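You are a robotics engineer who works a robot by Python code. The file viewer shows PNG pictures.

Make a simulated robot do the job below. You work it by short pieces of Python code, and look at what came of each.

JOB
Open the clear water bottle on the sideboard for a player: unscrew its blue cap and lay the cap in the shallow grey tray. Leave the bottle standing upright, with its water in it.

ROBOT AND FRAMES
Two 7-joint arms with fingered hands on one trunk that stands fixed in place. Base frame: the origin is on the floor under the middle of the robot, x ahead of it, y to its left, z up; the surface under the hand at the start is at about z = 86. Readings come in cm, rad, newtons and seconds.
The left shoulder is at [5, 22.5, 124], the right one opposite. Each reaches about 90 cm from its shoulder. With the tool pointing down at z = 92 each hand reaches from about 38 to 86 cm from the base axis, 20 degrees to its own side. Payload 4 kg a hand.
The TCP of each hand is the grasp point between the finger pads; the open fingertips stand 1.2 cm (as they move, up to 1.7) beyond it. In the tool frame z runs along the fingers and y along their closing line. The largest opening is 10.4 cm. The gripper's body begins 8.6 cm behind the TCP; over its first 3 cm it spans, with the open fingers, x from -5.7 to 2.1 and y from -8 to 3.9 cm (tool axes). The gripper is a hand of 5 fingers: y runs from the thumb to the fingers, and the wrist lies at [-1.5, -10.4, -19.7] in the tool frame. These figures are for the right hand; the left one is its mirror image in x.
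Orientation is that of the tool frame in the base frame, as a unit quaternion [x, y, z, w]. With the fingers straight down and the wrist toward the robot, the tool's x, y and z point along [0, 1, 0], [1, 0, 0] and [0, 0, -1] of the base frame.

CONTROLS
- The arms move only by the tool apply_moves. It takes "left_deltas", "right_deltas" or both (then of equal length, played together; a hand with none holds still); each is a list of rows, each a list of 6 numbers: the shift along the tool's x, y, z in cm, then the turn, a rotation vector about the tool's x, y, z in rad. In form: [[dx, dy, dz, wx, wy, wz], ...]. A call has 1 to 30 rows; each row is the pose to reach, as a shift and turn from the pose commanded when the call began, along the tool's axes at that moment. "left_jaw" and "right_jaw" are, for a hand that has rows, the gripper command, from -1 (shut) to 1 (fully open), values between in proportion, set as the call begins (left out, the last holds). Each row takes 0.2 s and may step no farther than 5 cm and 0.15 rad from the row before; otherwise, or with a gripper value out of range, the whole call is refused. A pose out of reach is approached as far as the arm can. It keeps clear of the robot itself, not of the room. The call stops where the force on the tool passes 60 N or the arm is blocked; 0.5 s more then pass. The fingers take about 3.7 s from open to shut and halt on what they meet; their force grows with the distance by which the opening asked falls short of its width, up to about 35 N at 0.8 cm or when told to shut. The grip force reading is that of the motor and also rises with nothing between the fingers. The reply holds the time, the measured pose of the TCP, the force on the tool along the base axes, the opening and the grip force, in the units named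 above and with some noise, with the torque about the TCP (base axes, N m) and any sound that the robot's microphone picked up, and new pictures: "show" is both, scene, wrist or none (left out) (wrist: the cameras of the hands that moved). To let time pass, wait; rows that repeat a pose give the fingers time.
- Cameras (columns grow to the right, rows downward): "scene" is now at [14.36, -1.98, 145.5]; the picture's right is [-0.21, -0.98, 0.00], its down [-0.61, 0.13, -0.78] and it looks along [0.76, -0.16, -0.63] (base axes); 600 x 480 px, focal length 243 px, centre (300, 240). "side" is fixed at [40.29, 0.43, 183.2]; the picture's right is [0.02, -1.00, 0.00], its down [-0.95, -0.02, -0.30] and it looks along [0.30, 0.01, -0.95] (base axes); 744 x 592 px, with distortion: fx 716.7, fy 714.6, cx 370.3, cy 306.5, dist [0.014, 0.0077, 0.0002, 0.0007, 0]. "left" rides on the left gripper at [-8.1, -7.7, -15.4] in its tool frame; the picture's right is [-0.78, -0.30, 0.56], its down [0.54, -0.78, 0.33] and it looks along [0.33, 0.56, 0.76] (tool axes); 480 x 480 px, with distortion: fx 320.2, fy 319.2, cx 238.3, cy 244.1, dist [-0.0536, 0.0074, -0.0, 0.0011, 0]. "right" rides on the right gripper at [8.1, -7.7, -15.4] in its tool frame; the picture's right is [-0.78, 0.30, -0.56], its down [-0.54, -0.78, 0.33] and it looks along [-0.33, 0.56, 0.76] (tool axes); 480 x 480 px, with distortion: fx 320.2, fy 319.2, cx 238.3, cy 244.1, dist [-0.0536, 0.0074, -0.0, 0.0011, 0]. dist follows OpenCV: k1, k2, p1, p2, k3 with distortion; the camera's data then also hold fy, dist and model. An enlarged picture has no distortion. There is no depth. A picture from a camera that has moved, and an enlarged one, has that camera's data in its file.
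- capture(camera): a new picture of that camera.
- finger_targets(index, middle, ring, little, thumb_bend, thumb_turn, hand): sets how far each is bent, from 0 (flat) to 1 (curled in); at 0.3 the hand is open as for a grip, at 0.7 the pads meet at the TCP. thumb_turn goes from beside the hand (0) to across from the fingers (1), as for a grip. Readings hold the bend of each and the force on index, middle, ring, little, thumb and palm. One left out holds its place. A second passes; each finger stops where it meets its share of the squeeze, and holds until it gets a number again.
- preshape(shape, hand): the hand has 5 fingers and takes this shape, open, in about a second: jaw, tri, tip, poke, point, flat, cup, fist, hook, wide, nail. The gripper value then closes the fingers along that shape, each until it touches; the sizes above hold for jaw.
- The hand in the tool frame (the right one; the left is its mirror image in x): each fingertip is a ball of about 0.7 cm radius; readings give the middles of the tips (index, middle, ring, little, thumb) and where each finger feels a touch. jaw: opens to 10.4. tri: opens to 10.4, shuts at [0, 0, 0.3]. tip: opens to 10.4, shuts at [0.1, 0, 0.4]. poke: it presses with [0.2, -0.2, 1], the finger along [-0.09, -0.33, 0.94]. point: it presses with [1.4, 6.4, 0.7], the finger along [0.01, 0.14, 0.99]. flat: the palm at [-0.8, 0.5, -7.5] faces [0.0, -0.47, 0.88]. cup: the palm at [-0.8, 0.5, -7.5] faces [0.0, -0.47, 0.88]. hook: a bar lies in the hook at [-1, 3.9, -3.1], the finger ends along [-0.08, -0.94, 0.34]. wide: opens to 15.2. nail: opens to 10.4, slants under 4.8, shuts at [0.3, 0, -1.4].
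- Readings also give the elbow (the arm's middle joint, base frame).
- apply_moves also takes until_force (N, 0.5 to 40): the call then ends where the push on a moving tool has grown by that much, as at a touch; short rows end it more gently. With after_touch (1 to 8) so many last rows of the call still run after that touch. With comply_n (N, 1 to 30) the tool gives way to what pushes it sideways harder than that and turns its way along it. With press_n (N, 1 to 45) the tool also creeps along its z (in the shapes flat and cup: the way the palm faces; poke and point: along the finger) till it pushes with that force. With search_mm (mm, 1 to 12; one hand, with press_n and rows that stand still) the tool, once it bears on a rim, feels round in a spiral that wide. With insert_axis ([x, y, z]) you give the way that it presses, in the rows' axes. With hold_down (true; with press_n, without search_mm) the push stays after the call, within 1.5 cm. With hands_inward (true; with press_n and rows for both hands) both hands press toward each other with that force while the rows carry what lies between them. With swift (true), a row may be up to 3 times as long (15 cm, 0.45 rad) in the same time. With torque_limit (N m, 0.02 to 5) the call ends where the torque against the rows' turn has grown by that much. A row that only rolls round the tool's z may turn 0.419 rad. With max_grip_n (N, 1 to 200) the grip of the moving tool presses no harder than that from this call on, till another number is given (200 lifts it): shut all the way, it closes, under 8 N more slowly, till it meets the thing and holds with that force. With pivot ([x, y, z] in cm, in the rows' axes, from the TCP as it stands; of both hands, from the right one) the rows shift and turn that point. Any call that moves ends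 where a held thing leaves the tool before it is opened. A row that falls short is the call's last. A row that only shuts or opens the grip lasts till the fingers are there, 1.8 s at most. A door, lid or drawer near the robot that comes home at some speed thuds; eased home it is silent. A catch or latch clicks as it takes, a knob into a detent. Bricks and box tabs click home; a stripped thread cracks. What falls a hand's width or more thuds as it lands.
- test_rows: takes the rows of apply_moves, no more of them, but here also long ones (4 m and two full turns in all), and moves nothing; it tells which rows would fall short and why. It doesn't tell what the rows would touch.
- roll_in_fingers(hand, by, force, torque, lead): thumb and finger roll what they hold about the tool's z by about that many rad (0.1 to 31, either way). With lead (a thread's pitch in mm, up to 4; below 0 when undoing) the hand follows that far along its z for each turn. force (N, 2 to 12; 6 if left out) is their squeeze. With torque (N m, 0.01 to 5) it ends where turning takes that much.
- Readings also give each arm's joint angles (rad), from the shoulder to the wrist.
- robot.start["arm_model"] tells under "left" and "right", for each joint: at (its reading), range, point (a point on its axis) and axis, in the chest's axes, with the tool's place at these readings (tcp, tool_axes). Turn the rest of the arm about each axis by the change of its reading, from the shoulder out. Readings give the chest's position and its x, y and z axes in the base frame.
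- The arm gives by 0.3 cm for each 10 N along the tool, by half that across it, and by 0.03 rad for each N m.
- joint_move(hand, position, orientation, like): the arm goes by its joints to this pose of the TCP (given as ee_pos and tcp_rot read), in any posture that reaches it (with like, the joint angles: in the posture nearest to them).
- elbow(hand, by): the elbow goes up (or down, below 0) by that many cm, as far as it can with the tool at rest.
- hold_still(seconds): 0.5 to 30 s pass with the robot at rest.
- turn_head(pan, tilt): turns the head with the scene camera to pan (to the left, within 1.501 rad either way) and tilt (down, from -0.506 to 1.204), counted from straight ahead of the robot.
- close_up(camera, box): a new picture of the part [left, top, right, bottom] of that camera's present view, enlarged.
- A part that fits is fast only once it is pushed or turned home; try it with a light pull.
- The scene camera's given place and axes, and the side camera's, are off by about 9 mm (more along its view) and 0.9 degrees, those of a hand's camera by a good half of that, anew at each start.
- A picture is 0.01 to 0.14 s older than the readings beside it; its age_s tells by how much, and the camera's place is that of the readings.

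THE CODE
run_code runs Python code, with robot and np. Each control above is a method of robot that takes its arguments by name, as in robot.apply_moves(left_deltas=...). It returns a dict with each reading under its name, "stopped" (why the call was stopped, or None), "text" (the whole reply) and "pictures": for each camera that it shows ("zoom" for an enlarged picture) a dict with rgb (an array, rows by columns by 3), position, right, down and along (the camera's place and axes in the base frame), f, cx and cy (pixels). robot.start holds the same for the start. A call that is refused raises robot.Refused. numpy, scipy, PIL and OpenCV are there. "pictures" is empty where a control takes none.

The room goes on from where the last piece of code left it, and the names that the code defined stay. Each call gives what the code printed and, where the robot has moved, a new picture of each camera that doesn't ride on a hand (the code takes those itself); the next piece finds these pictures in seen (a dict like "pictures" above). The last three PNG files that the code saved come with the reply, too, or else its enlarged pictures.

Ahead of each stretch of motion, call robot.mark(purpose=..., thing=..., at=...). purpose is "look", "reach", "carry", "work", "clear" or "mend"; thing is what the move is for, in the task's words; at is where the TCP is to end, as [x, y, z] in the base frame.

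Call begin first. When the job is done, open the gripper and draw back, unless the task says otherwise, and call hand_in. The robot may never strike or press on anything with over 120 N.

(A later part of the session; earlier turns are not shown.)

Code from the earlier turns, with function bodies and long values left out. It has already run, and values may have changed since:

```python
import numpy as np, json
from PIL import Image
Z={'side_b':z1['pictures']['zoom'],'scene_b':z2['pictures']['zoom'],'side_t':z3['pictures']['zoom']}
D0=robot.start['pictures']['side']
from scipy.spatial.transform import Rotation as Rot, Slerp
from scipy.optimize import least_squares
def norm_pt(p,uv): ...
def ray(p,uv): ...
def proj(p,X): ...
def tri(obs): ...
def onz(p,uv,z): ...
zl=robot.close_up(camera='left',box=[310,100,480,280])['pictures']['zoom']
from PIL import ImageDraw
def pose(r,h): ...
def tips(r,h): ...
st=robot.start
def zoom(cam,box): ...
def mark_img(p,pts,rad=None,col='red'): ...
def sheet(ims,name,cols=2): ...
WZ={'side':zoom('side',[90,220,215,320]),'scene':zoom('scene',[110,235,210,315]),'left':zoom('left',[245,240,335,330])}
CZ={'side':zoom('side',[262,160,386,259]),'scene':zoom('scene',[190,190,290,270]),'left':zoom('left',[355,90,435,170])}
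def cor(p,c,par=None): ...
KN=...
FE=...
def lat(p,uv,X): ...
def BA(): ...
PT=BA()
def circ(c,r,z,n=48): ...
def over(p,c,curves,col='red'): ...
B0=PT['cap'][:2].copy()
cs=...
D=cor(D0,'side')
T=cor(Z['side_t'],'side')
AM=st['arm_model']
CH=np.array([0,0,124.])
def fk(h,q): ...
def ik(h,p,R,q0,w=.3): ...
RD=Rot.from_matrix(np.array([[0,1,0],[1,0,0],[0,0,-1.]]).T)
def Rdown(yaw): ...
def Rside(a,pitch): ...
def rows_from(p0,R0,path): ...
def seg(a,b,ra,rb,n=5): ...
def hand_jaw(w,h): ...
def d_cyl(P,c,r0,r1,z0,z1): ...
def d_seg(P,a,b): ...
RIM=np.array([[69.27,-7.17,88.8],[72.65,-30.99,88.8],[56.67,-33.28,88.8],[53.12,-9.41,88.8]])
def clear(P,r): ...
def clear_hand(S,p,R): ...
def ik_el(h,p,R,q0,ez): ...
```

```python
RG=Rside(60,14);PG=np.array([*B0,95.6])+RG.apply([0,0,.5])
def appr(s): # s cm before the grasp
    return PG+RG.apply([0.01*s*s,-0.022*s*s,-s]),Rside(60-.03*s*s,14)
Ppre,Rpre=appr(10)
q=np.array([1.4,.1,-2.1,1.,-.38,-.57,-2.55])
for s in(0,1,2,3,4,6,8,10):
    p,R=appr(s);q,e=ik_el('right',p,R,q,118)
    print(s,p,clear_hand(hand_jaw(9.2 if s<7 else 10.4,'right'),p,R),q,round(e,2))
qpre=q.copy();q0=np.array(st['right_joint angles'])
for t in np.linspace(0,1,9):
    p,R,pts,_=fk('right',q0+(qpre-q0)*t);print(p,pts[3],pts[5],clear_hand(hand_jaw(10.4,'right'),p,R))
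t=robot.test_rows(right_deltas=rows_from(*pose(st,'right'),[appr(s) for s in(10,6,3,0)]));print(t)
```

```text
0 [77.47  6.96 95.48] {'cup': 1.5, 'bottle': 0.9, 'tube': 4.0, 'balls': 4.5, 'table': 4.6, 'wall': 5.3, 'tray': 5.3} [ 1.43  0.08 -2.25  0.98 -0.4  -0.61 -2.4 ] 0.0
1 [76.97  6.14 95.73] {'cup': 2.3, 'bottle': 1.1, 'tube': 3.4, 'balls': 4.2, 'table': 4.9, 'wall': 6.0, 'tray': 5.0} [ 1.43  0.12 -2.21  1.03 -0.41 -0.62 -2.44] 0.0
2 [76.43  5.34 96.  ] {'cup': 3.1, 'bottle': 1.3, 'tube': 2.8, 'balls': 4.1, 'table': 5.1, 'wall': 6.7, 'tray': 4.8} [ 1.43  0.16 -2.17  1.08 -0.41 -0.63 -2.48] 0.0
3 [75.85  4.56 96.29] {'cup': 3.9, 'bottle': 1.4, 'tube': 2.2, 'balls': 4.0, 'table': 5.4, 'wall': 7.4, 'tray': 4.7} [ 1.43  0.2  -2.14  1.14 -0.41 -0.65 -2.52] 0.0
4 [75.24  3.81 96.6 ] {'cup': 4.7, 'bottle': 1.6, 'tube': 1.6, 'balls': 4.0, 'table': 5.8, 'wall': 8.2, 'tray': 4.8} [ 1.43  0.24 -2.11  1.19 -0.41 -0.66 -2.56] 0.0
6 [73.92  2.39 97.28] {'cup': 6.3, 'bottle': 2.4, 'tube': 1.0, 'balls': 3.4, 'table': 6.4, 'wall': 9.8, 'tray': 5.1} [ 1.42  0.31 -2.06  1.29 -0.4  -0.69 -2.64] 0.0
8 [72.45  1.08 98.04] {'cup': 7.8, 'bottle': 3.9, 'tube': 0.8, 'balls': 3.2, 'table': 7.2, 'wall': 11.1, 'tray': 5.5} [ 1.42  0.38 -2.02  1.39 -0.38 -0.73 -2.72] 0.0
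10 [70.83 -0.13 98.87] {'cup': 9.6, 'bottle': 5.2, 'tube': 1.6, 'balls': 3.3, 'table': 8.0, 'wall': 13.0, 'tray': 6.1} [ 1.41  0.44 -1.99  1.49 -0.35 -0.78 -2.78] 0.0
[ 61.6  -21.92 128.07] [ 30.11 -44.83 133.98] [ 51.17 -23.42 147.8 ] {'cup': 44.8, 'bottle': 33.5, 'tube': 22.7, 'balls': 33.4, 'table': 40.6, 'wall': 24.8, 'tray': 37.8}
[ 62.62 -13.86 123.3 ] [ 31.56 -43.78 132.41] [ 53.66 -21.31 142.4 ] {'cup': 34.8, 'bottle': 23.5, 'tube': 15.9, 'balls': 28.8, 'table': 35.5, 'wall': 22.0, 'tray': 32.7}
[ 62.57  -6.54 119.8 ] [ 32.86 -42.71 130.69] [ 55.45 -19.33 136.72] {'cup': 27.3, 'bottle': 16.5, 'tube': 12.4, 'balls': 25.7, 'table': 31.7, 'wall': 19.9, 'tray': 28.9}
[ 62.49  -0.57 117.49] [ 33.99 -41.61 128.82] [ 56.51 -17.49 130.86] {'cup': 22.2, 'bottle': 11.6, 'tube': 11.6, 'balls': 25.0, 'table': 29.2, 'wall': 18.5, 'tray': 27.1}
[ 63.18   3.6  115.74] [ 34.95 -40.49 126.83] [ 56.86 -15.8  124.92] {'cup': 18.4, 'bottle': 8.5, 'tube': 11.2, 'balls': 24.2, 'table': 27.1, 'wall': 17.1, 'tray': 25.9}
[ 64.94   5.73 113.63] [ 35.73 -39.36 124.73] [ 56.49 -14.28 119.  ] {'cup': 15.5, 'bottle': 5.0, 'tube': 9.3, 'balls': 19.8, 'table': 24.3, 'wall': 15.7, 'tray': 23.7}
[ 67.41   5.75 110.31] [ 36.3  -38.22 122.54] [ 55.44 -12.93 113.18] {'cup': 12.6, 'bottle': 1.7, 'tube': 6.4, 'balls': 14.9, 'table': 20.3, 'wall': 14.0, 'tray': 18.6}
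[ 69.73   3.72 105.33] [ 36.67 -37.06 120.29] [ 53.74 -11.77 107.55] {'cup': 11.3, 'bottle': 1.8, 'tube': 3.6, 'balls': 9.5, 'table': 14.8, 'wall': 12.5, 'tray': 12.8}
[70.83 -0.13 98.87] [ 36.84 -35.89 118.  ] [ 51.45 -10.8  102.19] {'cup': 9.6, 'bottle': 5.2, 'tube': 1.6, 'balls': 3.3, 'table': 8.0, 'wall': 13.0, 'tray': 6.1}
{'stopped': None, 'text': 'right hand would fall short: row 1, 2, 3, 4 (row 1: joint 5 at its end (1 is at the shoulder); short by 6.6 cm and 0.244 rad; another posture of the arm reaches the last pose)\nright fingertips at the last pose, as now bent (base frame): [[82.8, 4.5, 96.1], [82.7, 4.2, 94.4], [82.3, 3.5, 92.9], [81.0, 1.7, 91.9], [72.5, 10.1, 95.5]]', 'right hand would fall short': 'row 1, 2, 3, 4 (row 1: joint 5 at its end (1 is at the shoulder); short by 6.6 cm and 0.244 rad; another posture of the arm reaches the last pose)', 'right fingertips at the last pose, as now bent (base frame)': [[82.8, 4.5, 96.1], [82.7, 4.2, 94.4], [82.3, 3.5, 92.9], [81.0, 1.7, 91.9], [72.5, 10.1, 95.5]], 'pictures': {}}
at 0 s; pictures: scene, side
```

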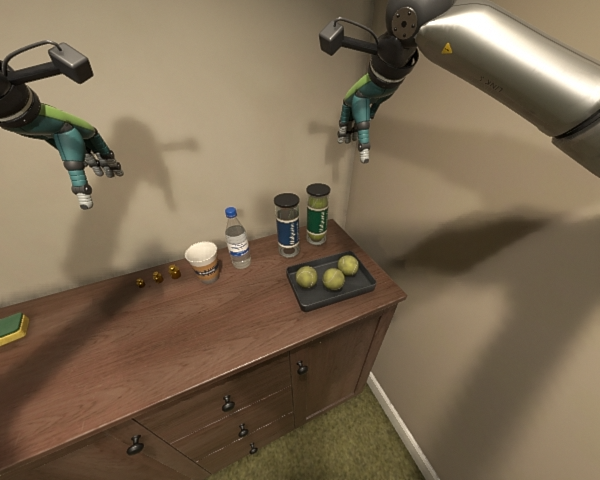

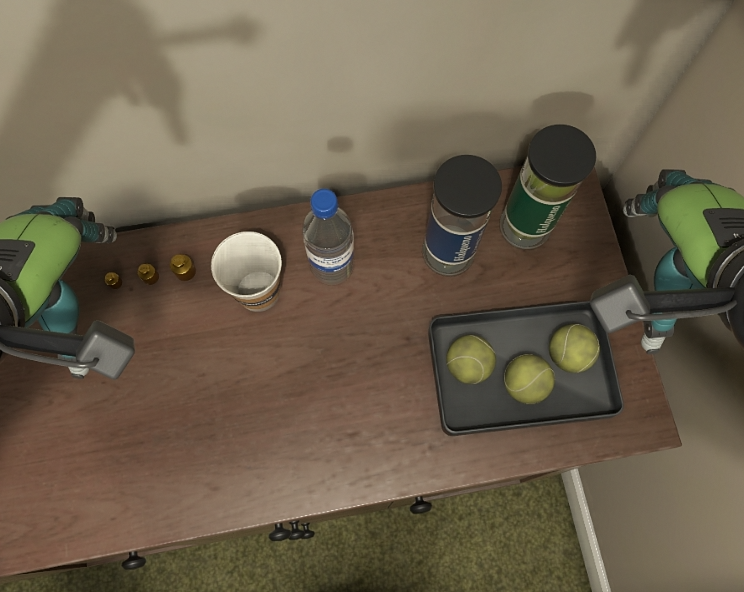

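```python
def appr(s):
    return PG+RG.apply([0.01*s*s,-0.08*s-0.038*s*s,-s]),Rside(60,14)
q=np.array([1.4,.1,-2.1,1.,-.38,-.57,-2.55])
for s in(0,1,2,3,4,5,6,8,10,12):
    p,R=appr(s);q,e=ik_el('right',p,R,q,120+s/4)
    print(s,p,clear_hand(hand_jaw(9.2 if s<7 else 10.4,'right'),p,R),q,round(e,2))
qpre=q.copy();Ppre,Rpre=p,R
for t in np.linspace(0,1,9):
    p,R,pts,_=fk('right',q0+(qpre-q0)*t);print(p,pts[3],pts[5],clear_hand(hand_jaw(10.4,'right'),p,R))
path=[fk('right',q0+(qpre-q0)*t)[:2] for t in np.linspace(0,1,21)[1:]]+[appr(s) for s in(9,6,3,0)]
print(robot.test_rows(right_deltas=rows_from(*pose(st,'right'),path))['text'])
```

```text
0 [77.47  6.96 95.48] {'cup': 1.5, 'bottle': 0.9, 'tube': 4.0, 'balls': 4.5, 'table': 4.6, 'wall': 5.3, 'tray': 5.3} [ 1.5   0.01 -2.42  0.98 -0.35 -0.64 -2.25] 0.0
1 [76.88  6.19 95.73] {'cup': 2.3, 'bottle': 1.2, 'tube': 3.4, 'balls': 4.3, 'table': 4.9, 'wall': 6.0, 'tray': 5.1} [ 1.51  0.06 -2.39  1.04 -0.36 -0.66 -2.28] 0.0
2 [76.23  5.45 96.  ] {'cup': 3.0, 'bottle': 1.0, 'tube': 2.9, 'balls': 4.2, 'table': 5.1, 'wall': 6.8, 'tray': 4.9} [ 1.51  0.1  -2.36  1.09 -0.37 -0.68 -2.32] 0.0
3 [75.52  4.75 96.29] {'cup': 3.8, 'bottle': 1.0, 'tube': 2.4, 'balls': 4.2, 'table': 5.4, 'wall': 7.7, 'tray': 4.8} [ 1.52  0.14 -2.33  1.15 -0.37 -0.7  -2.36] 0.0
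4 [74.74  4.1  96.6 ] {'cup': 4.6, 'bottle': 1.1, 'tube': 2.1, 'balls': 4.1, 'table': 5.8, 'wall': 8.6, 'tray': 4.8} [ 1.52  0.17 -2.31  1.21 -0.38 -0.71 -2.39] 0.0
5 [73.9   3.49 96.93] {'cup': 5.3, 'bottle': 1.3, 'tube': 1.9, 'balls': 3.8, 'table': 6.1, 'wall': 9.5, 'tray': 4.9} [ 1.53  0.21 -2.29  1.26 -0.38 -0.73 -2.42] 0.0
6 [73.    2.92 97.28] {'cup': 6.2, 'bottle': 1.6, 'tube': 1.9, 'balls': 3.6, 'table': 6.4, 'wall': 10.5, 'tray': 5.1} [ 1.54  0.25 -2.27  1.32 -0.38 -0.75 -2.45] 0.0
8 [71.    1.91 98.04] {'cup': 7.9, 'bottle': 2.9, 'tube': 2.3, 'balls': 3.5, 'table': 7.2, 'wall': 12.3, 'tray': 5.4} [ 1.55  0.31 -2.25  1.44 -0.38 -0.8  -2.51] 0.0
10 [68.75  1.07 98.87] {'cup': 10.0, 'bottle': 4.3, 'tube': 3.8, 'balls': 3.7, 'table': 8.0, 'wall': 14.6, 'tray': 6.0} [ 1.56  0.38 -2.23  1.55 -0.37 -0.85 -2.56] 0.0
12 [66.25  0.4  99.78] {'cup': 12.2, 'bottle': 6.0, 'tube': 5.6, 'balls': 4.1, 'table': 8.9, 'wall': 17.2, 'tray': 6.5} [ 1.58  0.43 -2.22  1.67 -0.36 -0.9  -2.62] 0.0
[ 61.6  -21.92 128.07] [ 30.11 -44.83 133.98] [ 51.17 -23.42 147.8 ] {'cup': 44.8, 'bottle': 33.5, 'tube': 22.7, 'balls': 33.4, 'table': 40.6, 'wall': 24.8, 'tray': 37.8}
[ 62.25 -13.33 123.23] [ 31.43 -43.74 132.92] [ 53.15 -20.65 142.32] {'cup': 34.4, 'bottle': 23.2, 'tube': 16.0, 'balls': 28.7, 'table': 35.5, 'wall': 22.3, 'tray': 32.7}
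[ 61.49  -5.59 119.5 ] [ 32.64 -42.62 131.75] [ 54.39 -18.19 136.58] {'cup': 26.6, 'bottle': 16.3, 'tube': 12.9, 'balls': 25.4, 'table': 31.4, 'wall': 20.7, 'tray': 28.6}
[ 60.5    0.66 116.94] [ 33.75 -41.49 130.48] [ 54.88 -16.06 130.7 ] {'cup': 21.3, 'bottle': 12.0, 'tube': 13.0, 'balls': 24.6, 'table': 28.6, 'wall': 20.1, 'tray': 26.8}
[ 60.27   5.01 115.01] [ 34.74 -40.35 129.12] [ 54.65 -14.31 124.8 ] {'cup': 17.5, 'bottle': 9.5, 'tube': 13.1, 'balls': 24.0, 'table': 26.2, 'wall': 19.6, 'tray': 25.7}
[ 61.22   7.24 112.89] [ 35.61 -39.2  127.67] [ 53.73 -12.94 118.99] {'cup': 14.4, 'bottle': 7.3, 'tube': 12.3, 'balls': 20.0, 'table': 23.3, 'wall': 18.8, 'tray': 23.4}
[ 63.1    7.21 109.77] [ 36.35 -38.04 126.16] [ 52.17 -11.97 113.38] {'cup': 11.4, 'bottle': 5.5, 'tube': 10.3, 'balls': 15.5, 'table': 19.6, 'wall': 17.9, 'tray': 18.5}
[ 65.12   4.89 105.29] [ 36.97 -36.88 124.6 ] [ 50.06 -11.42 108.05] {'cup': 10.1, 'bottle': 4.1, 'tube': 7.7, 'balls': 10.4, 'table': 14.6, 'wall': 16.7, 'tray': 13.1}
[66.25  0.4  99.78] [ 37.46 -35.71 123.  ] [ 47.45 -11.27 103.1 ] {'cup': 12.2, 'bottle': 6.0, 'tube': 5.6, 'balls': 4.1, 'table': 8.9, 'wall': 17.2, 'tray': 6.5}
every row is in reach
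right fingertips at the last pose, as now bent (base frame): [[82.8, 4.5, 96.1], [82.7, 4.2, 94.4], [82.3, 3.5, 92.9], [81.0, 1.7, 91.9], [72.5, 10.1, 95.5]]
at 0 s; pictures: scene, side
```

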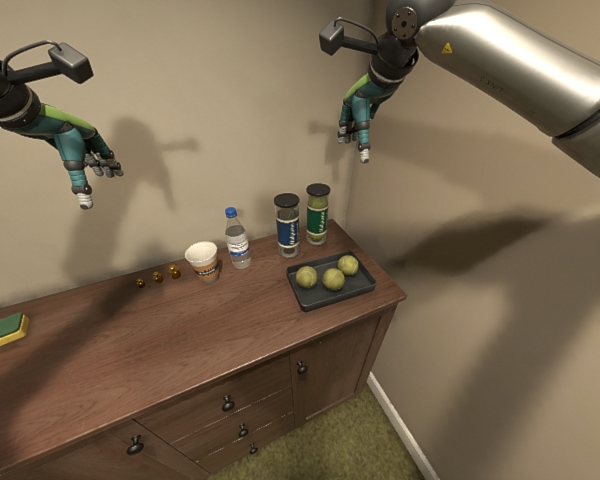

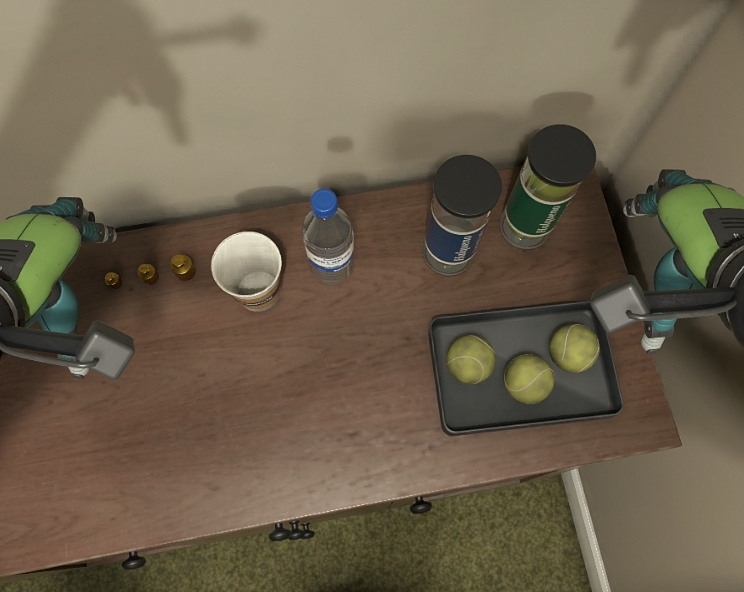

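```python
def ease(n):
    t=np.linspace(0,1,n+1);v=np.minimum(1,np.minimum(t[1:]-.5/n,1-t[1:]+.5/n)*4+.1);return np.cumsum(v)/v.sum()
def steps(p0,R0,path):
    P=[(p0,R0)]+list(path)
    return round(max(np.linalg.norm(a[0]-b[0]) for a,b in zip(P,P[1:])),2),round(max((a[1].inv()*b[1]).magnitude() for a,b in zip(P,P[1:])),3)
CMD={h:pose(st,h) for h in('left','right')}
def go(left=None,right=None,**kw):
    global last
    a={}
    for h,pa in(('left',left),('right',right)):
        if pa is not None:a[h+'_deltas']=rows_from(*CMD[h],pa)
    last=robot.apply_moves(**a,**kw)
    for h,pa in(('left',left),('right',right)):
        if pa is not None:
            p,R=pose(last,h);print(h,'err',p-pa[-1][0],np.degrees((R*pa[-1][1].inv()).as_rotvec()))
            CMD[h]=pa[-1] if not last['stopped'] else (p,R)
    print(last['text']);return last
path=[fk('right',q0+(qpre-q0)*t)[:2] for t in ease(24)];path[-1]=(Ppre,Rpre)
print(steps(*CMD['right'],path))
t=robot.test_rows(right_deltas=rows_from(*CMD['right'],path+[appr(s) for s in(9,6,3,0)]))['text'];print(t)
if t.startswith('every') and steps(*CMD['right'],path)[1]<.15:
    robot.mark(purpose='reach',thing='clear water bottle',at=PG.tolist())
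    go(right=path,show='wrist')
    R1=last['pictures']['right']
    over(R1,'right',cs).resize((960,960),Image.LANCZOS).save('r.png')
```

```text
(np.float64(3.74), 0.114)
every row is in reach
right fingertips at the last pose, as now bent (base frame): [[82.8, 4.5, 96.1], [82.7, 4.2, 94.4], [82.3, 3.5, 92.9], [81.0, 1.7, 91.9], [72.5, 10.1, 95.5]]
right err [0.14 0.06 0.06] [-0.02 -0.16 -0.28]
time: 6.1
left_ee_pos: [58.39, 24.08, 126.27]
left_tcp_rot: [0.707, 0.707, -0.001, 0.001]
left_contact_force: [0.9, -0.8, -0.5]
left_torque: [0.04, 0.01, 0.04]
left_gripper_width: 10.35
left_grasp_force: 0.0
left_shape: jaw
left_bend: [0.3, 0.3, 0.3, 0.3, 0.3, 0.97]
left_finger forces: [0.1, 0.0, 0.1, 0.0, 0.0, 0.0]
left_fingertips: [[-0.64, 5.78, 0.33], [1.17, 5.86, 0.47], [2.76, 6.01, -0.05], [4.26, 5.7, -1.97], [-0.07, -5.86, 0.31]]
left_joint angles: [1.55, 0.744, -0.859, 1.679, 1.11, -1.817, 0.703]
left_elbow: [32.08, 45.07, 124.61]
right_ee_pos: [66.39, 0.46, 99.84]
right_tcp_rot: [0.683, 0.393, 0.535, -0.306]
right_contact_force: [-0.8, 0.9, 1.0]
right_torque: [0.0, 0.0, -0.01]
right_gripper_width: 10.41
right_grasp_force: 0.0
right_shape: jaw
right_bend: [0.3, 0.3, 0.3, 0.3, 0.3, 0.97]
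right_finger forces: [0.0, 0.0, 0.0, 0.0, 0.1, 0.0]
right_fingertips: [[0.63, 5.75, 0.29], [-1.07, 5.92, 0.39], [-2.83, 5.89, -0.01], [-4.3, 5.74, -1.88], [-0.08, -5.89, 0.23]]
right_joint angles: [1.639, 0.386, -2.313, 1.672, -0.342, -0.932, -2.531]
right_elbow: [37.86, -34.23, 124.46]
right joints allow a turn about the tool's z of: [1.222, -1.92]
chest position: [0.1, -0.01, 123.95]
chest axes: [[1.0, 0.0, -0.0001], [0.0, 1.0, -0.0001], [0.0001, 0.0001, 1.0]]
head pan, tilt: [-0.209, 0.677]
at 6 s; pictures: scene, side, r.png
```

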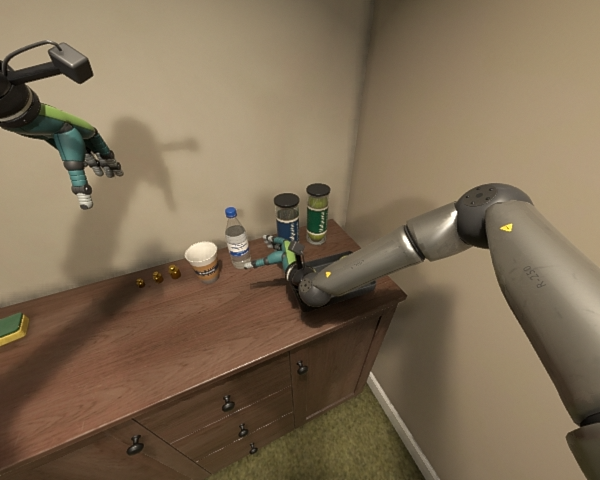

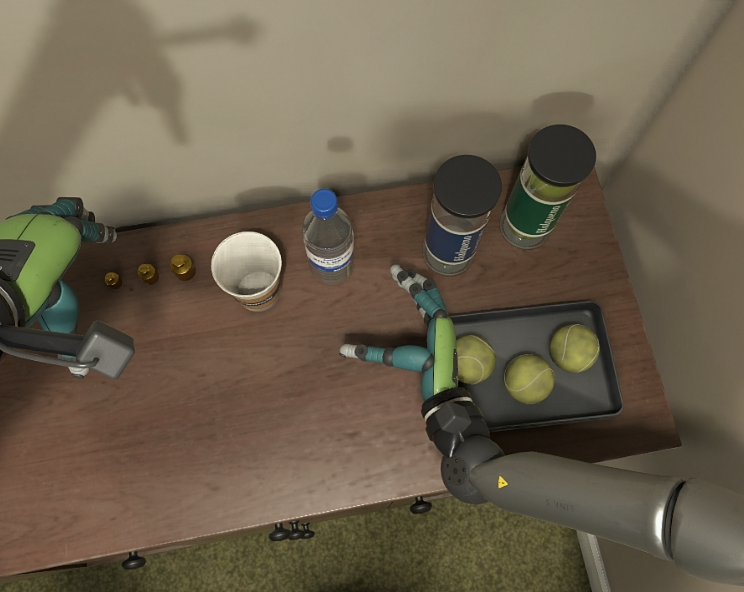

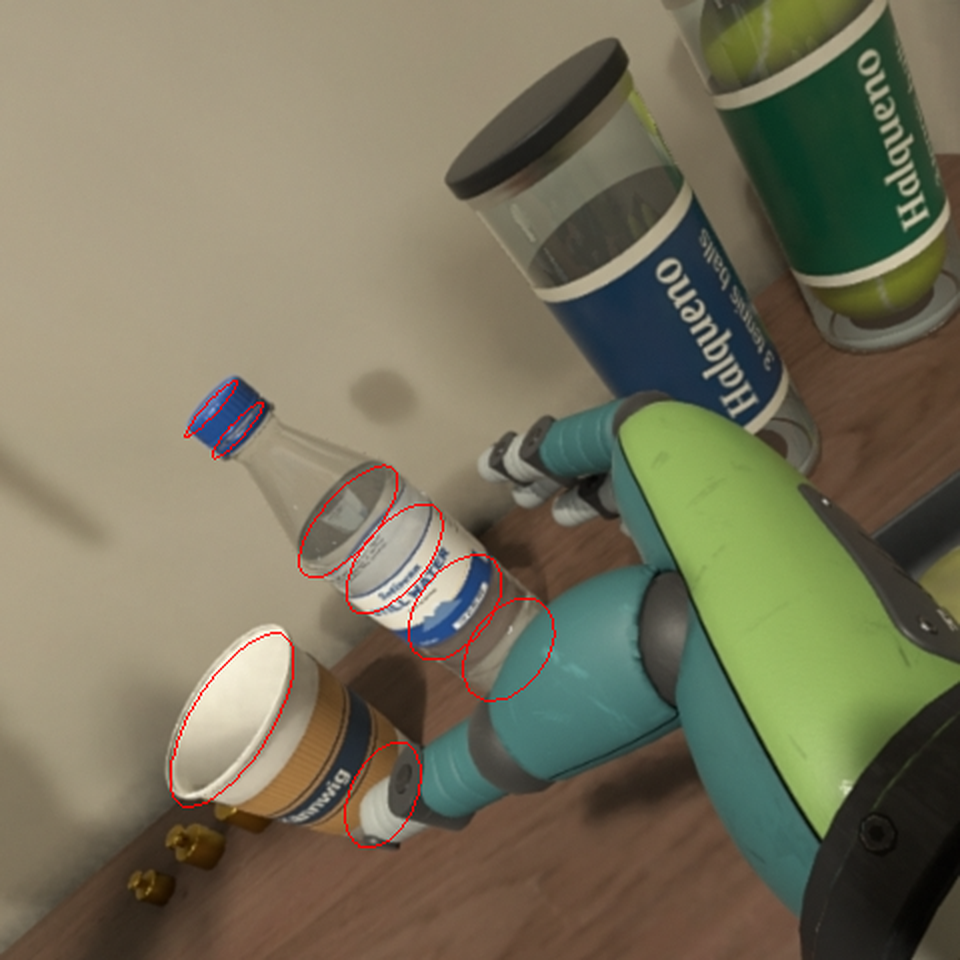

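```python
st1=last
RZ=zoom('right',[72,166,152,246]);RW=zoom('right',[50,385,130,465])
SZ=zoom('side',[315,255,455,367]);SC=zoom('scene',[215,205,315,285])
T1=tips(st1,'right')
sheet([over(RZ,'right',cs),mark_img(cor(RW,'right'),[PT['w100'],PT['w50']]),mark_img(cor(SZ,'side'),T1,.7),mark_img(cor(SC,'scene'),T1,.7)],'o.png')
print(proj(cor(RZ,'right'),PT['cap']),proj(cor(SZ,'side'),T1),proj(cor(SC,'scene'),T1))
```

```text
[[197.08 225.31]] [[421.6   76.48]
 [434.17 102.04]
 [459.65 142.71]
 [530.55 205.59]
 [162.45 495.84]] [[298.35 193.69]
 [308.96 219.19]
 [326.53 247.44]
 [366.45 272.74]
 [189.89 365.23]]
at 6 s; pictures: o.png
```

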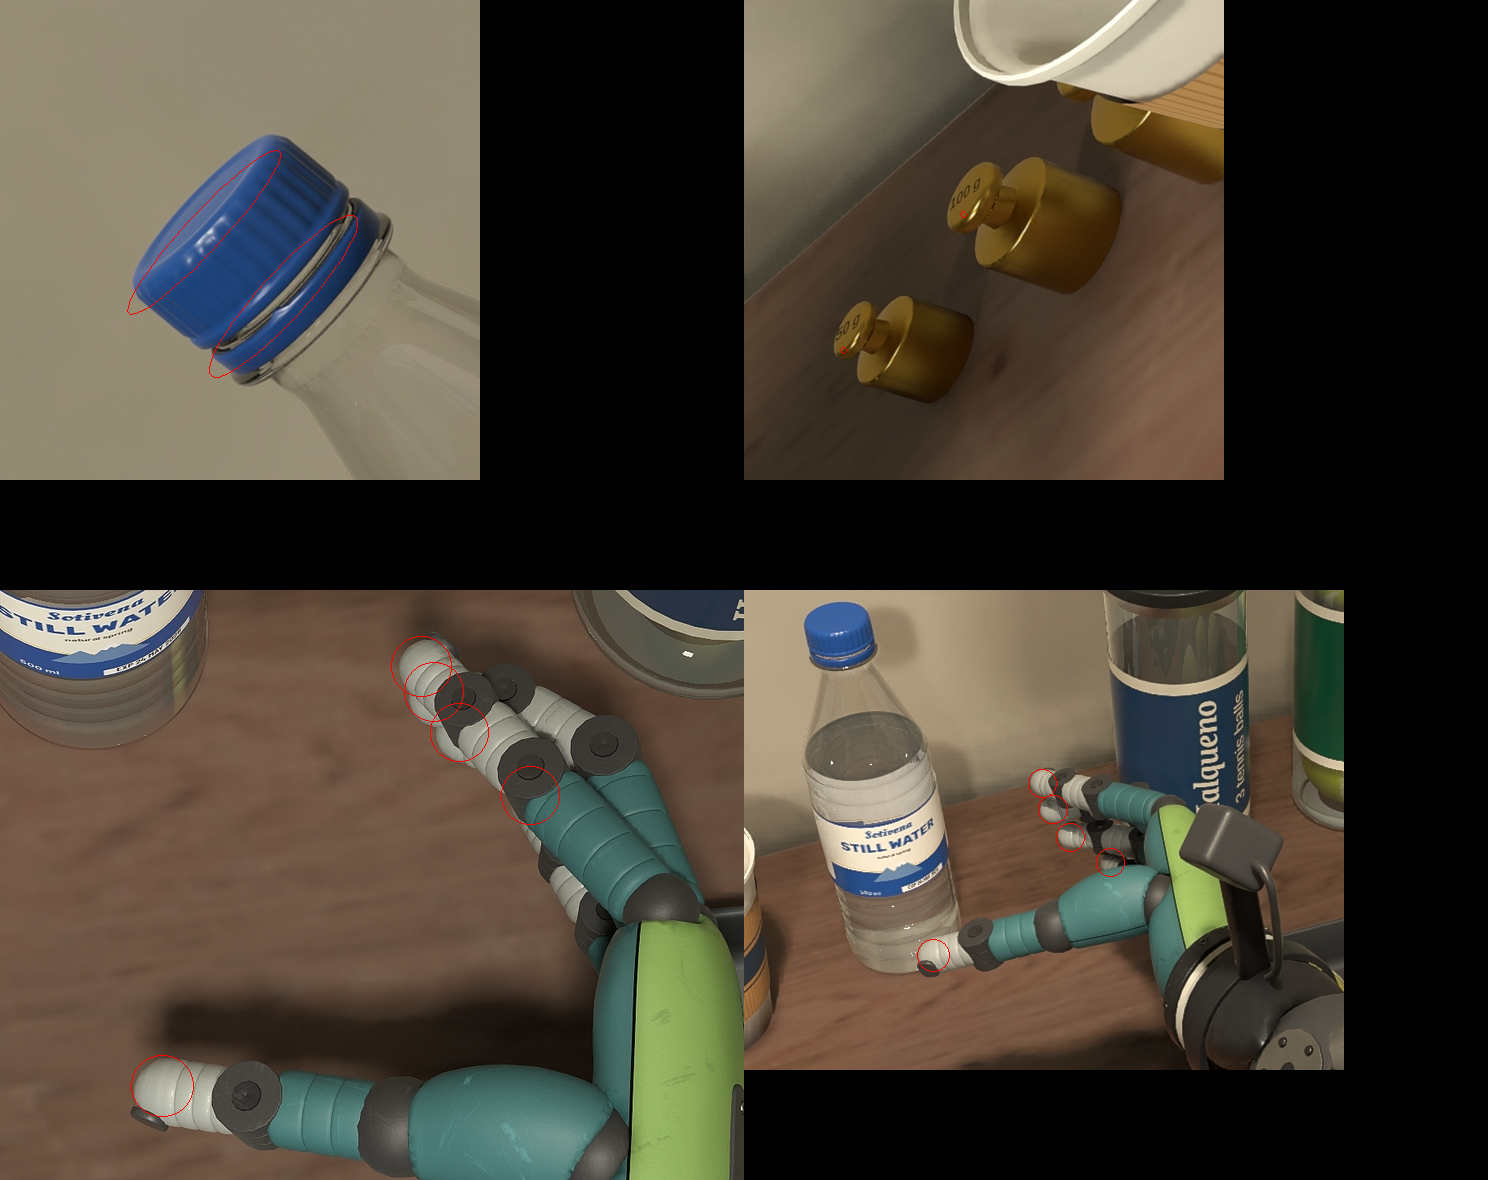

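```python
KN+=[('side',SZ,(425,668-590),T1[0],.08),('side',SZ,(166,1092-590),T1[4],.08),('scene',SC,(1043-744,783-590),T1[0],.08),('scene',SC,(934-744,956-590),T1[4],.08)]
FE['cap'].append(('right',RZ,(198,208),.04));FE['w100'].append(('right',RW,(966-744,193),.06));FE['w50'].append(('right',RW,(848-744,326),.06))
PT=BA();B0=PT['cap'][:2].copy()
robot.mark(purpose='reach',thing='blue cap',at=[*B0.tolist(),107.7])
last=robot.preshape(shape='tip',hand='left');print(last['text'])
a=zoom('scene',[0,80,160,230]);b=robot.capture(camera='left')['pictures']['left'];c=zoom('side',[0,180,200,400])
sheet([Image.fromarray(x['rgb']) for x in(a,b,c)],'o.png')
```

```text
side [ 0.19  0.22 -0.11] [ 0.39  0.07 -0.29]
scene [-0.67  0.88  0.4 ] [ 0.05 -0.57  0.28]
left [ 0.45 -0.07  0.38] [ 0.21 -0.17  0.12]
right [ 0.27 -0.46 -0.93] [-0.11 -0.05 -0.44]
cap [ 77.27   6.48 107.73] [0.09 0.05 0.08]
w200 [75.93 27.65 90.6 ] [0.14 0.1  0.19]
w100 [74.93 32.59 89.58] [0.12 0.11 0.15]
w50 [73.87 37.47 88.89] [0.13 0.13 0.16]
knot [72.98 35.18 86.03] [0.17 0.15 0.27]
cup [73.1  16.88 96.93] [0.34 0.17 0.51]
tb [ 79.69 -10.28 107.53] [0.32 0.13 0.42]
tg [ 84.09 -21.5  107.58] [0.37 0.19 0.45]
b1 [ 63.01 -12.82  90.04] [0.16 0.1  0.42]
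b2 [ 60.56 -20.47  90.03] [0.15 0.13 0.43]
b3 [ 64.88 -26.62  90.24] [0.18 0.17 0.45]
corner [ 53.04 -41.28  85.98] [0.16 0.23 0.32]
rms 0.5683210721011023 1.8572799239355342
time: 7.0
left_ee_pos: [58.38, 24.06, 126.28]
left_tcp_rot: [0.707, 0.707, -0.001, 0.001]
left_contact_force: [0.0, 0.0, -0.2]
left_torque: [0.01, 0.0, -0.01]
left_gripper_width: 10.15
left_grasp_force: 0.1
left_shape: tip
left_bend: [0.31, 0.9, 0.92, 0.92, 0.3, 0.97]
left_finger forces: [0.0, 0.1, 0.0, 0.1, 0.2, 0.1]
left_fingertips: [[0.0, 5.56, 0.28], [0.9, -0.33, -4.32], [2.53, -0.68, -4.93], [3.71, -0.85, -5.52], [-0.07, -5.86, 0.31]]
left_joint angles: [1.55, 0.744, -0.859, 1.679, 1.11, -1.817, 0.703]
left_elbow: [32.08, 45.07, 124.61]
right_ee_pos: [66.39, 0.48, 99.87]
right_tcp_rot: [0.683, 0.393, 0.535, -0.306]
right_contact_force: [0.2, 0.2, -0.6]
right_torque: [0.0, 0.03, 0.02]
right_gripper_width: 10.41
right_grasp_force: 0.1
right_shape: jaw
right_bend: [0.3, 0.3, 0.3, 0.3, 0.3, 0.97]
right_finger forces: [0.0, 0.0, 0.1, 0.0, 0.1, 0.0]
right_fingertips: [[0.63, 5.75, 0.29], [-1.07, 5.92, 0.39], [-2.83, 5.89, -0.01], [-4.3, 5.74, -1.88], [-0.08, -5.89, 0.23]]
right_joint angles: [1.641, 0.384, -2.313, 1.672, -0.342, -0.932, -2.531]
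right_elbow: [37.86, -34.23, 124.46]
chest position: [0.09, -0.02, 123.95]
chest axes: [[1.0, 0.0, 0.0], [0.0, 1.0, 0.0], [0.0, 0.0, 1.0]]
head pan, tilt: [-0.209, 0.677]
at 7 s; pictures: scene, side, o.png
```

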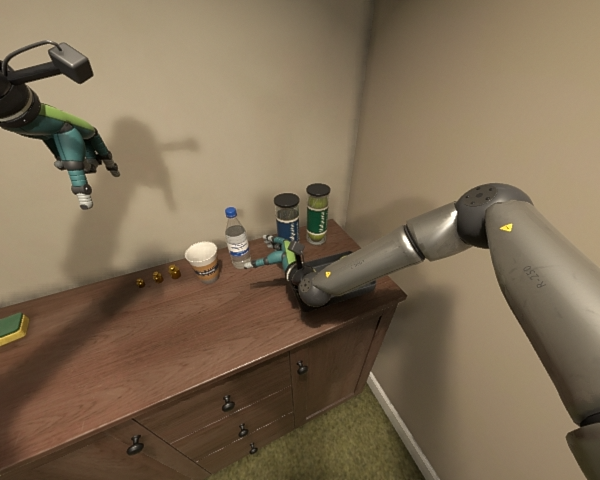

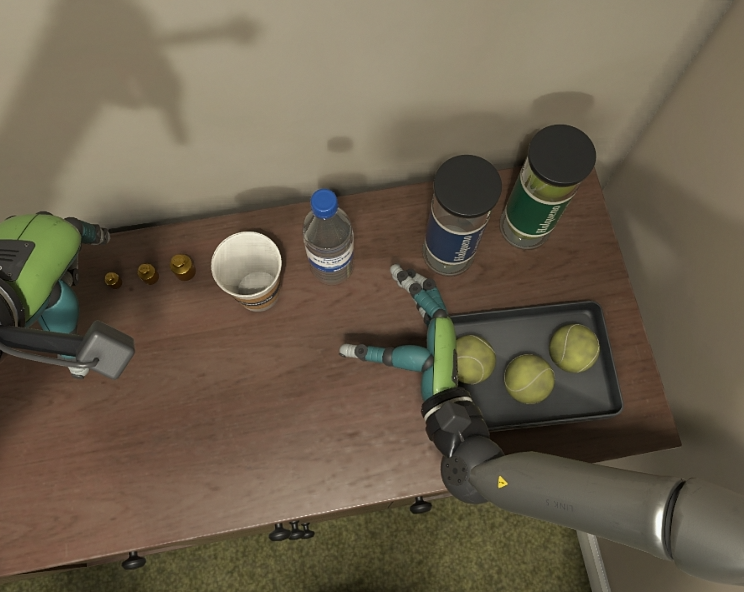

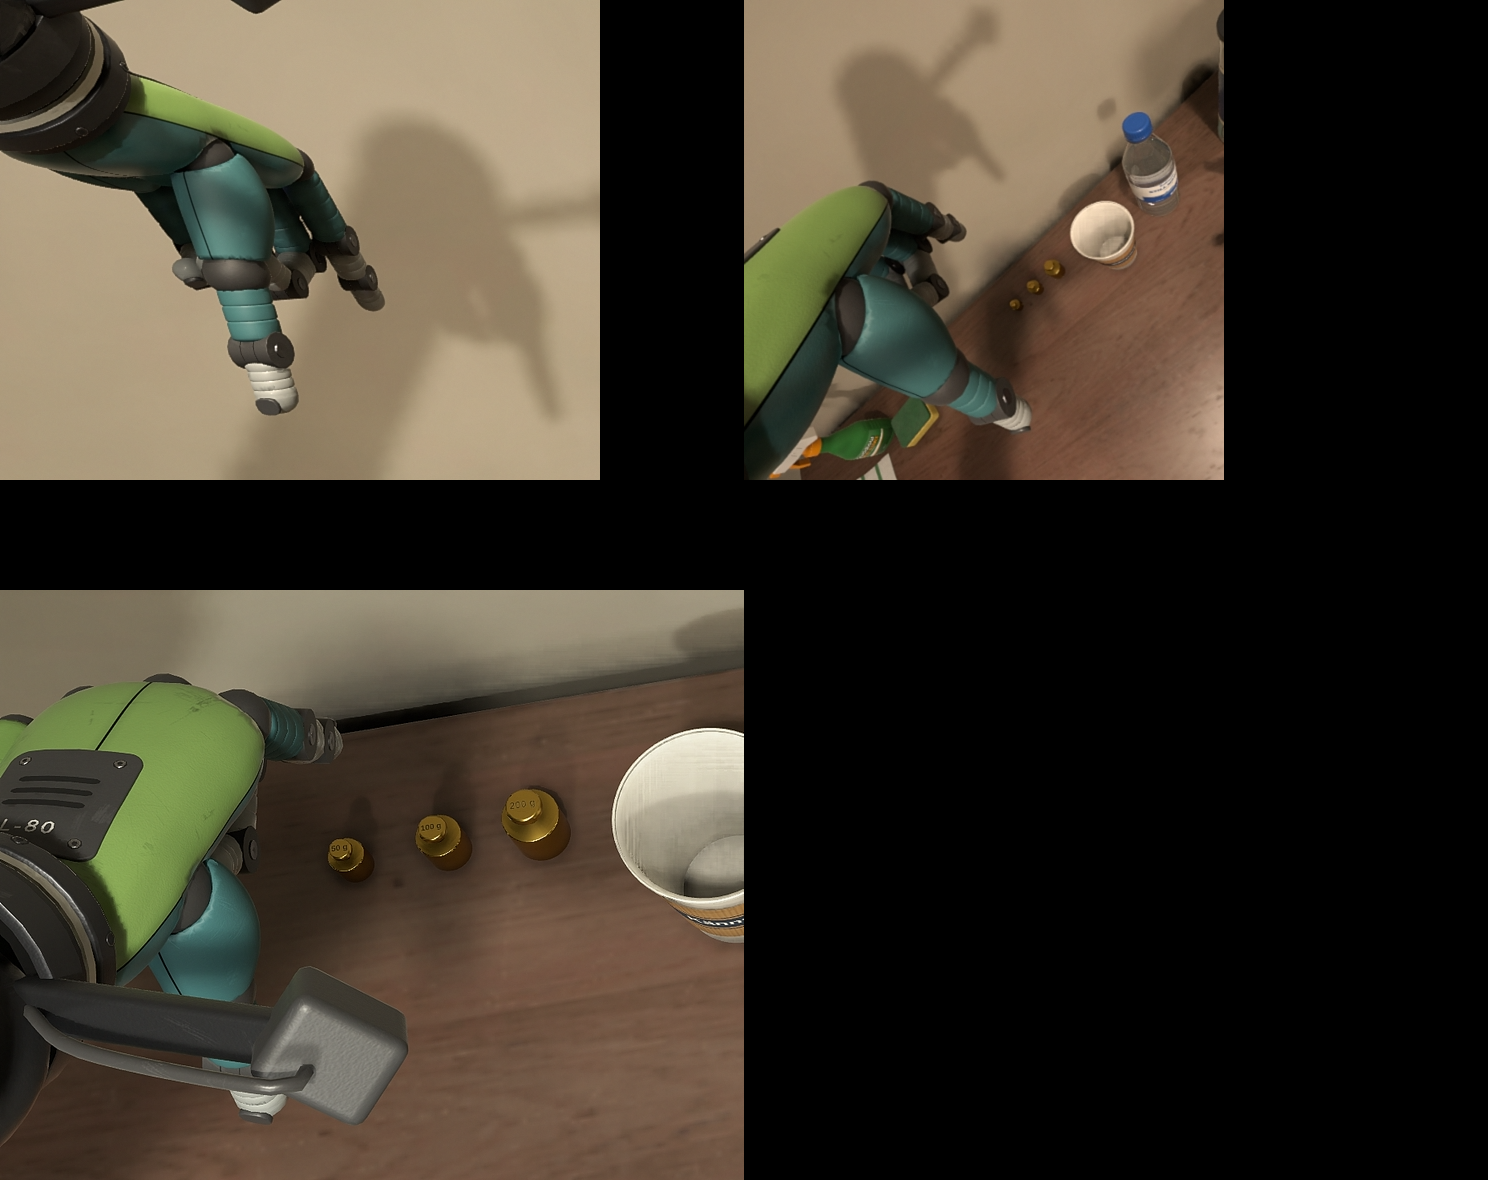

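```python
jaw=lambda w: float(w/10.4*2-1)
PG=np.array([*B0,95.6])+RG.apply([0,0,.3])
def bez(P,t):
    P=[np.array(p,float) for p in P]
    while len(P)>1:P=[a+(b-a)*t for a,b in zip(P,P[1:])]
    return P[0]
def slerp(R0,R1,t): return R0*Rot.from_rotvec((R0.inv()*R1).as_rotvec()*t)
n=14;E=ease(n)
rp=[appr(12*(1-t)) for t in E]
p0,R0_=CMD['left'];RL=Rdown(-30);PH=np.array([*B0,111.5])
lp=[(bez([p0,[75,8.5,121],PH],t),slerp(R0_,RL,t)) for t in E]
def hh(a,b,wl=10.4,wr=10.4):
    A=hand_jaw(wl,'left');B=hand_jaw(wr,'right');PA=a[0]+a[1].apply(A[:,:3]);PB=b[0]+b[1].apply(B[:,:3])
    return round(float((np.linalg.norm(PA[:,None]-PB[None],axis=2)-A[:,3,None]-B[None,:,3]).min()),1)
print([hh(a,b) for a,b in zip(lp,rp)],steps(*CMD['left'],lp),steps(*CMD['right'],rp),clear_hand(hand_jaw(10.4,'left'),*lp[-1]))
t=robot.test_rows(left_deltas=rows_from(*CMD['left'],lp),right_deltas=rows_from(*CMD['right'],rp))['text'];print(t)
if t.startswith('every') and min(hh(a,b) for a,b in zip(lp,rp))>4:
    robot.mark(purpose='reach',thing='clear water bottle',at=PG.tolist())
    go(left=lp,right=rp,left_jaw=jaw(5.2),right_jaw=jaw(9.3),show='wrist')
    cs=[circ(B0,1.53,107.6),circ(B0,1.53,106.45),circ(B0,3.2,86.6),circ(B0,3.2,99.5),circ(B0,3.2,95.6)]
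    sheet([over(last['pictures'][h],h,cs).resize((800,800),Image.LANCZOS) for h in('left','right')],'o.png')
```

```text
[30.4, 29.0, 26.9, 24.6, 22.4, 20.4, 18.6, 16.9, 15.3, 13.8, 12.4, 11.4, 10.8, 10.5] (np.float64(3.58), 0.047) (np.float64(1.41), 0.0) {'cup': 13.3, 'bottle': 4.6, 'tube': 9.3, 'balls': 27.6, 'table': 24.0, 'wall': 2.0, 'tray': 26.6}
every row is in reach
left fingertips at the last pose, as now bent (base frame): [[82.2, 3.7, 111.1], [77.5, 7.5, 115.7], [78.0, 9.0, 116.4], [78.4, 10.2, 116.9], [72.2, 9.5, 111.2]]
right fingertips at the last pose, as now bent (base frame): [[82.7, 4.3, 96.1], [82.6, 3.9, 94.5], [82.2, 3.2, 92.9], [80.9, 1.4, 91.9], [72.4, 9.9, 95.6]]
left err [ 0.16  0.19 -0.18] [ 0.2   0.11 -0.1 ]
right err [-0.06 -0.04  0.1 ] [ 0.09 -0.17 -0.17]
time: 10.2
left_ee_pos: [77.43, 6.67, 111.32]
left_tcp_rot: [0.866, 0.499, 0.0, -0.002]
left_contact_force: [0.1, 0.2, 0.0]
left_torque: [0.03, -0.06, -0.05]
left_gripper_width: 5.14
left_grasp_force: 0.1
left_shape: tip
left_bend: [0.5, 0.93, 0.95, 0.96, 0.5, 1.0]
left_finger forces: [0.0, 0.0, 0.0, 0.0, 0.0, 0.0]
left_fingertips: [[0.02, 3.15, 0.37], [0.96, -0.38, -4.69], [2.51, -0.74, -5.51], [3.56, -0.86, -6.16], [0.03, -3.25, 0.31]]
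left_joint angles: [1.484, 0.134, -0.958, 0.705, 1.079, -1.236, -0.068]
left_elbow: [39.97, 25.55, 122.05]
right_ee_pos: [77.35, 6.69, 95.63]
right_tcp_rot: [0.682, 0.393, 0.535, -0.307]
right_contact_force: [0.0, -0.2, -0.6]
right_torque: [0.02, 0.02, 0.02]
right_gripper_width: 9.31
right_grasp_force: 0.0
right_shape: jaw
right_bend: [0.35, 0.34, 0.34, 0.35, 0.34, 0.98]
right_finger forces: [0.1, 0.0, 0.0, 0.0, 0.0, 0.0]
right_fingertips: [[0.63, 5.28, 0.4], [-1.09, 5.44, 0.41], [-2.7, 5.38, -0.08], [-4.28, 5.31, -1.71], [0.01, -5.4, 0.34]]
right_joint angles: [1.389, 0.117, -2.126, 0.988, -0.424, -0.592, -2.503]
right_elbow: [39.37, -24.94, 116.55]
left joints allow a turn about the tool's z of: [0.349, -1.222]
right joints allow a turn about the tool's z of: [0.698, -0.873]
chest position: [0.1, -0.03, 123.95]
chest axes: [[1.0, 0.0, -0.0001], [0.0, 1.0, 0.0001], [0.0001, -0.0001, 1.0]]
head pan, tilt: [-0.209, 0.677]
at 10 s; pictures: scene, side, o.png
```

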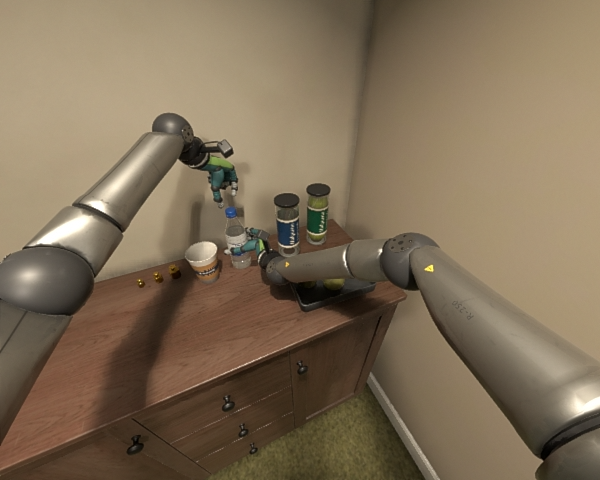

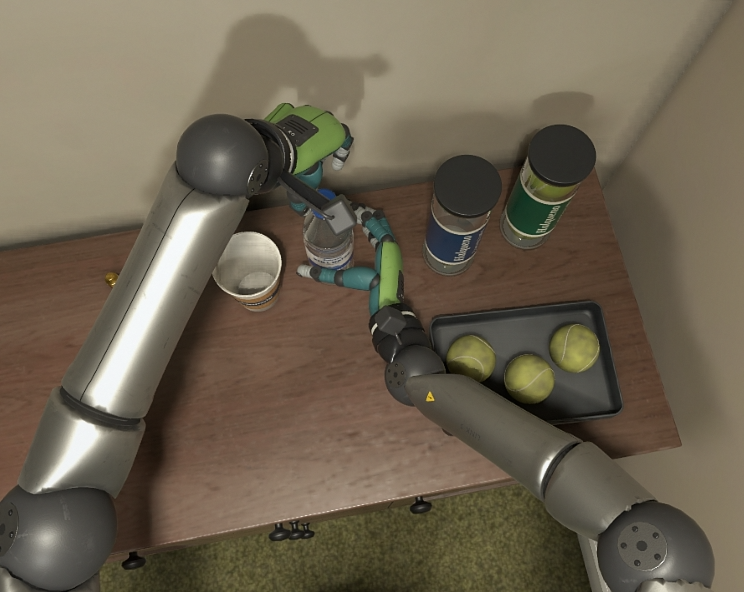

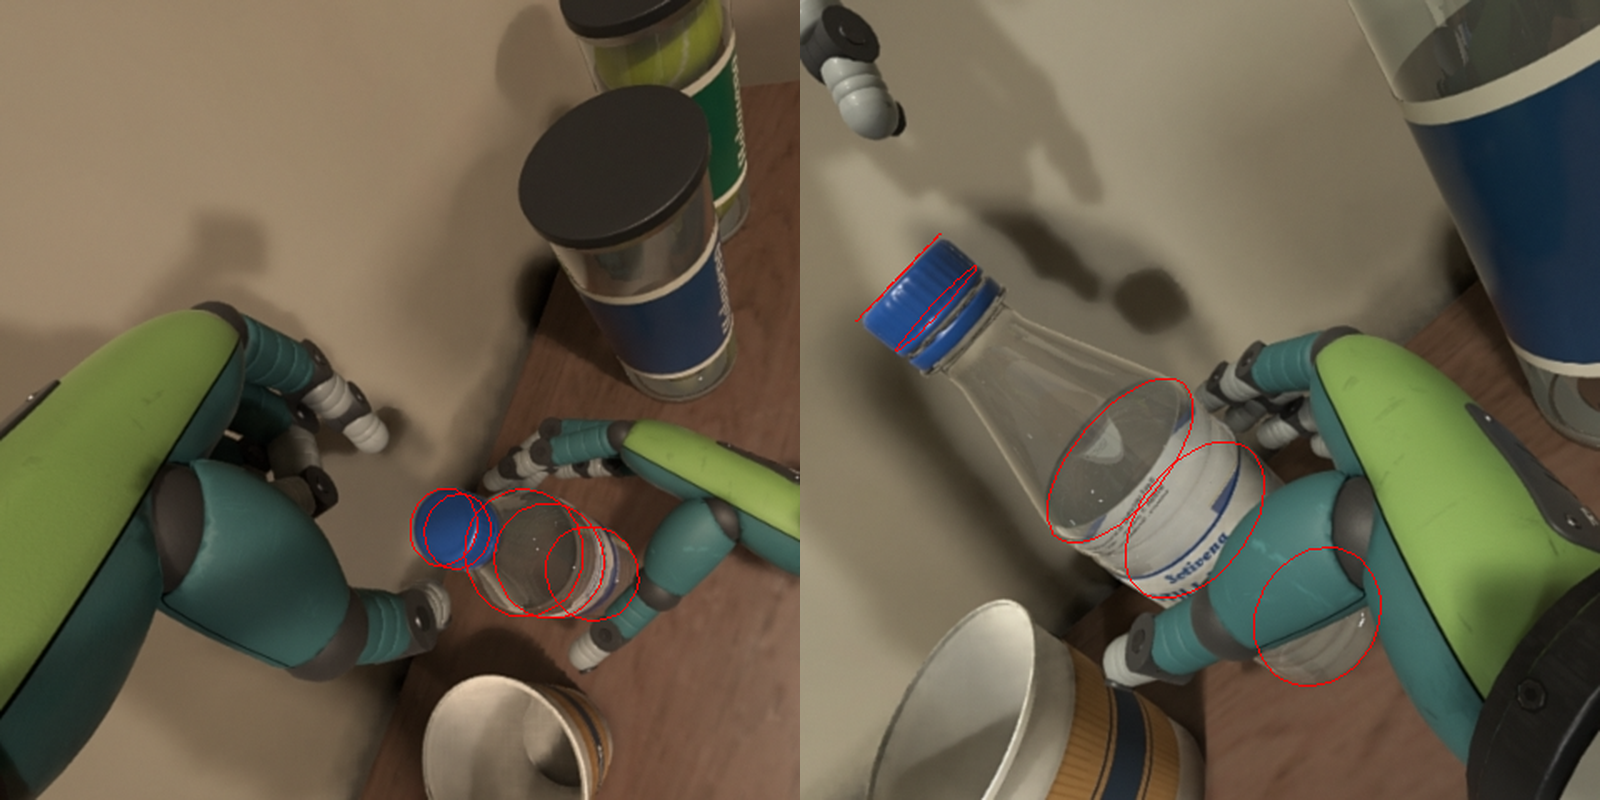

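```python
robot.mark(purpose='reach',thing='clear water bottle',at=PG.tolist())
go(right=[CMD['right']],right_jaw=-1,max_grip_n=22,show='wrist')
Lp=robot.capture(camera='left')['pictures']['left']
sheet([over(Lp,'left',cs).resize((800,800),Image.LANCZOS),over(last['pictures']['right'],'right',cs).resize((800,800),Image.LANCZOS)],'o.png')
```

```text
right err [-0.02  0.01  0.11] [-0.16 -0.24 -0.26]
time: 12.5
left_ee_pos: [77.42, 6.67, 111.35]
left_tcp_rot: [0.866, 0.499, 0.0, -0.002]
left_contact_force: [-0.2, -1.2, 0.8]
left_mean force: [0.04, 0.17, -0.13]
left_torque: [-0.02, 0.01, -0.02]
left_gripper_width: 5.14
left_grasp_force: 0.0
left_shape: tip
left_bend: [0.5, 0.93, 0.95, 0.96, 0.5, 1.0]
left_finger forces: [0.1, 0.0, 0.1, 0.0, 0.1, 0.0]
left_fingertips: [[0.02, 3.15, 0.37], [0.96, -0.38, -4.69], [2.51, -0.74, -5.51], [3.56, -0.86, -6.16], [0.03, -3.25, 0.31]]
left_joint angles: [1.484, 0.136, -0.958, 0.707, 1.077, -1.236, -0.066]
left_elbow: [39.97, 25.55, 122.05]
right_ee_pos: [77.39, 6.74, 95.64]
right_tcp_rot: [0.683, 0.394, 0.535, -0.305]
right_contact_force: [0.1, -0.8, 0.3]
right_mean force: [0.1, -0.28, 0.14]
right_torque: [-0.08, -0.07, 0.01]
right_gripper_width: 5.07
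right_grasp_force: 21.9
right_shape: jaw
right_bend: [0.5, 0.5, 0.5, 0.55, 0.53, 1.0]
right_finger forces: [10.7, 7.1, 2.9, 0.1, 20.8, 0.0]
right_fingertips: [[0.65, 3.28, 0.4], [-1.06, 3.29, 0.47], [-2.83, 3.35, 0.0], [-4.31, 2.89, -1.21], [0.01, -3.44, 0.24]]
right_touch: [[0.49, 2.92, 0.27], [-1.2, 2.92, 0.42], [-2.88, 2.82, 0.05], -, [0.05, -3.09, 0.25]]
right_joint angles: [1.389, 0.113, -2.128, 0.984, -0.424, -0.592, -2.505]
right_elbow: [39.16, -24.74, 116.81]
right joints allow a turn about the tool's z of: [0.698, -0.873]
chest position: [0.09, -0.02, 123.95]
chest axes: [[1.0, 0.0, 0.0], [0.0, 1.0, 0.0], [0.0, 0.0, 1.0]]
head pan, tilt: [-0.209, 0.677]
at 13 s; pictures: scene, side, o.png
```

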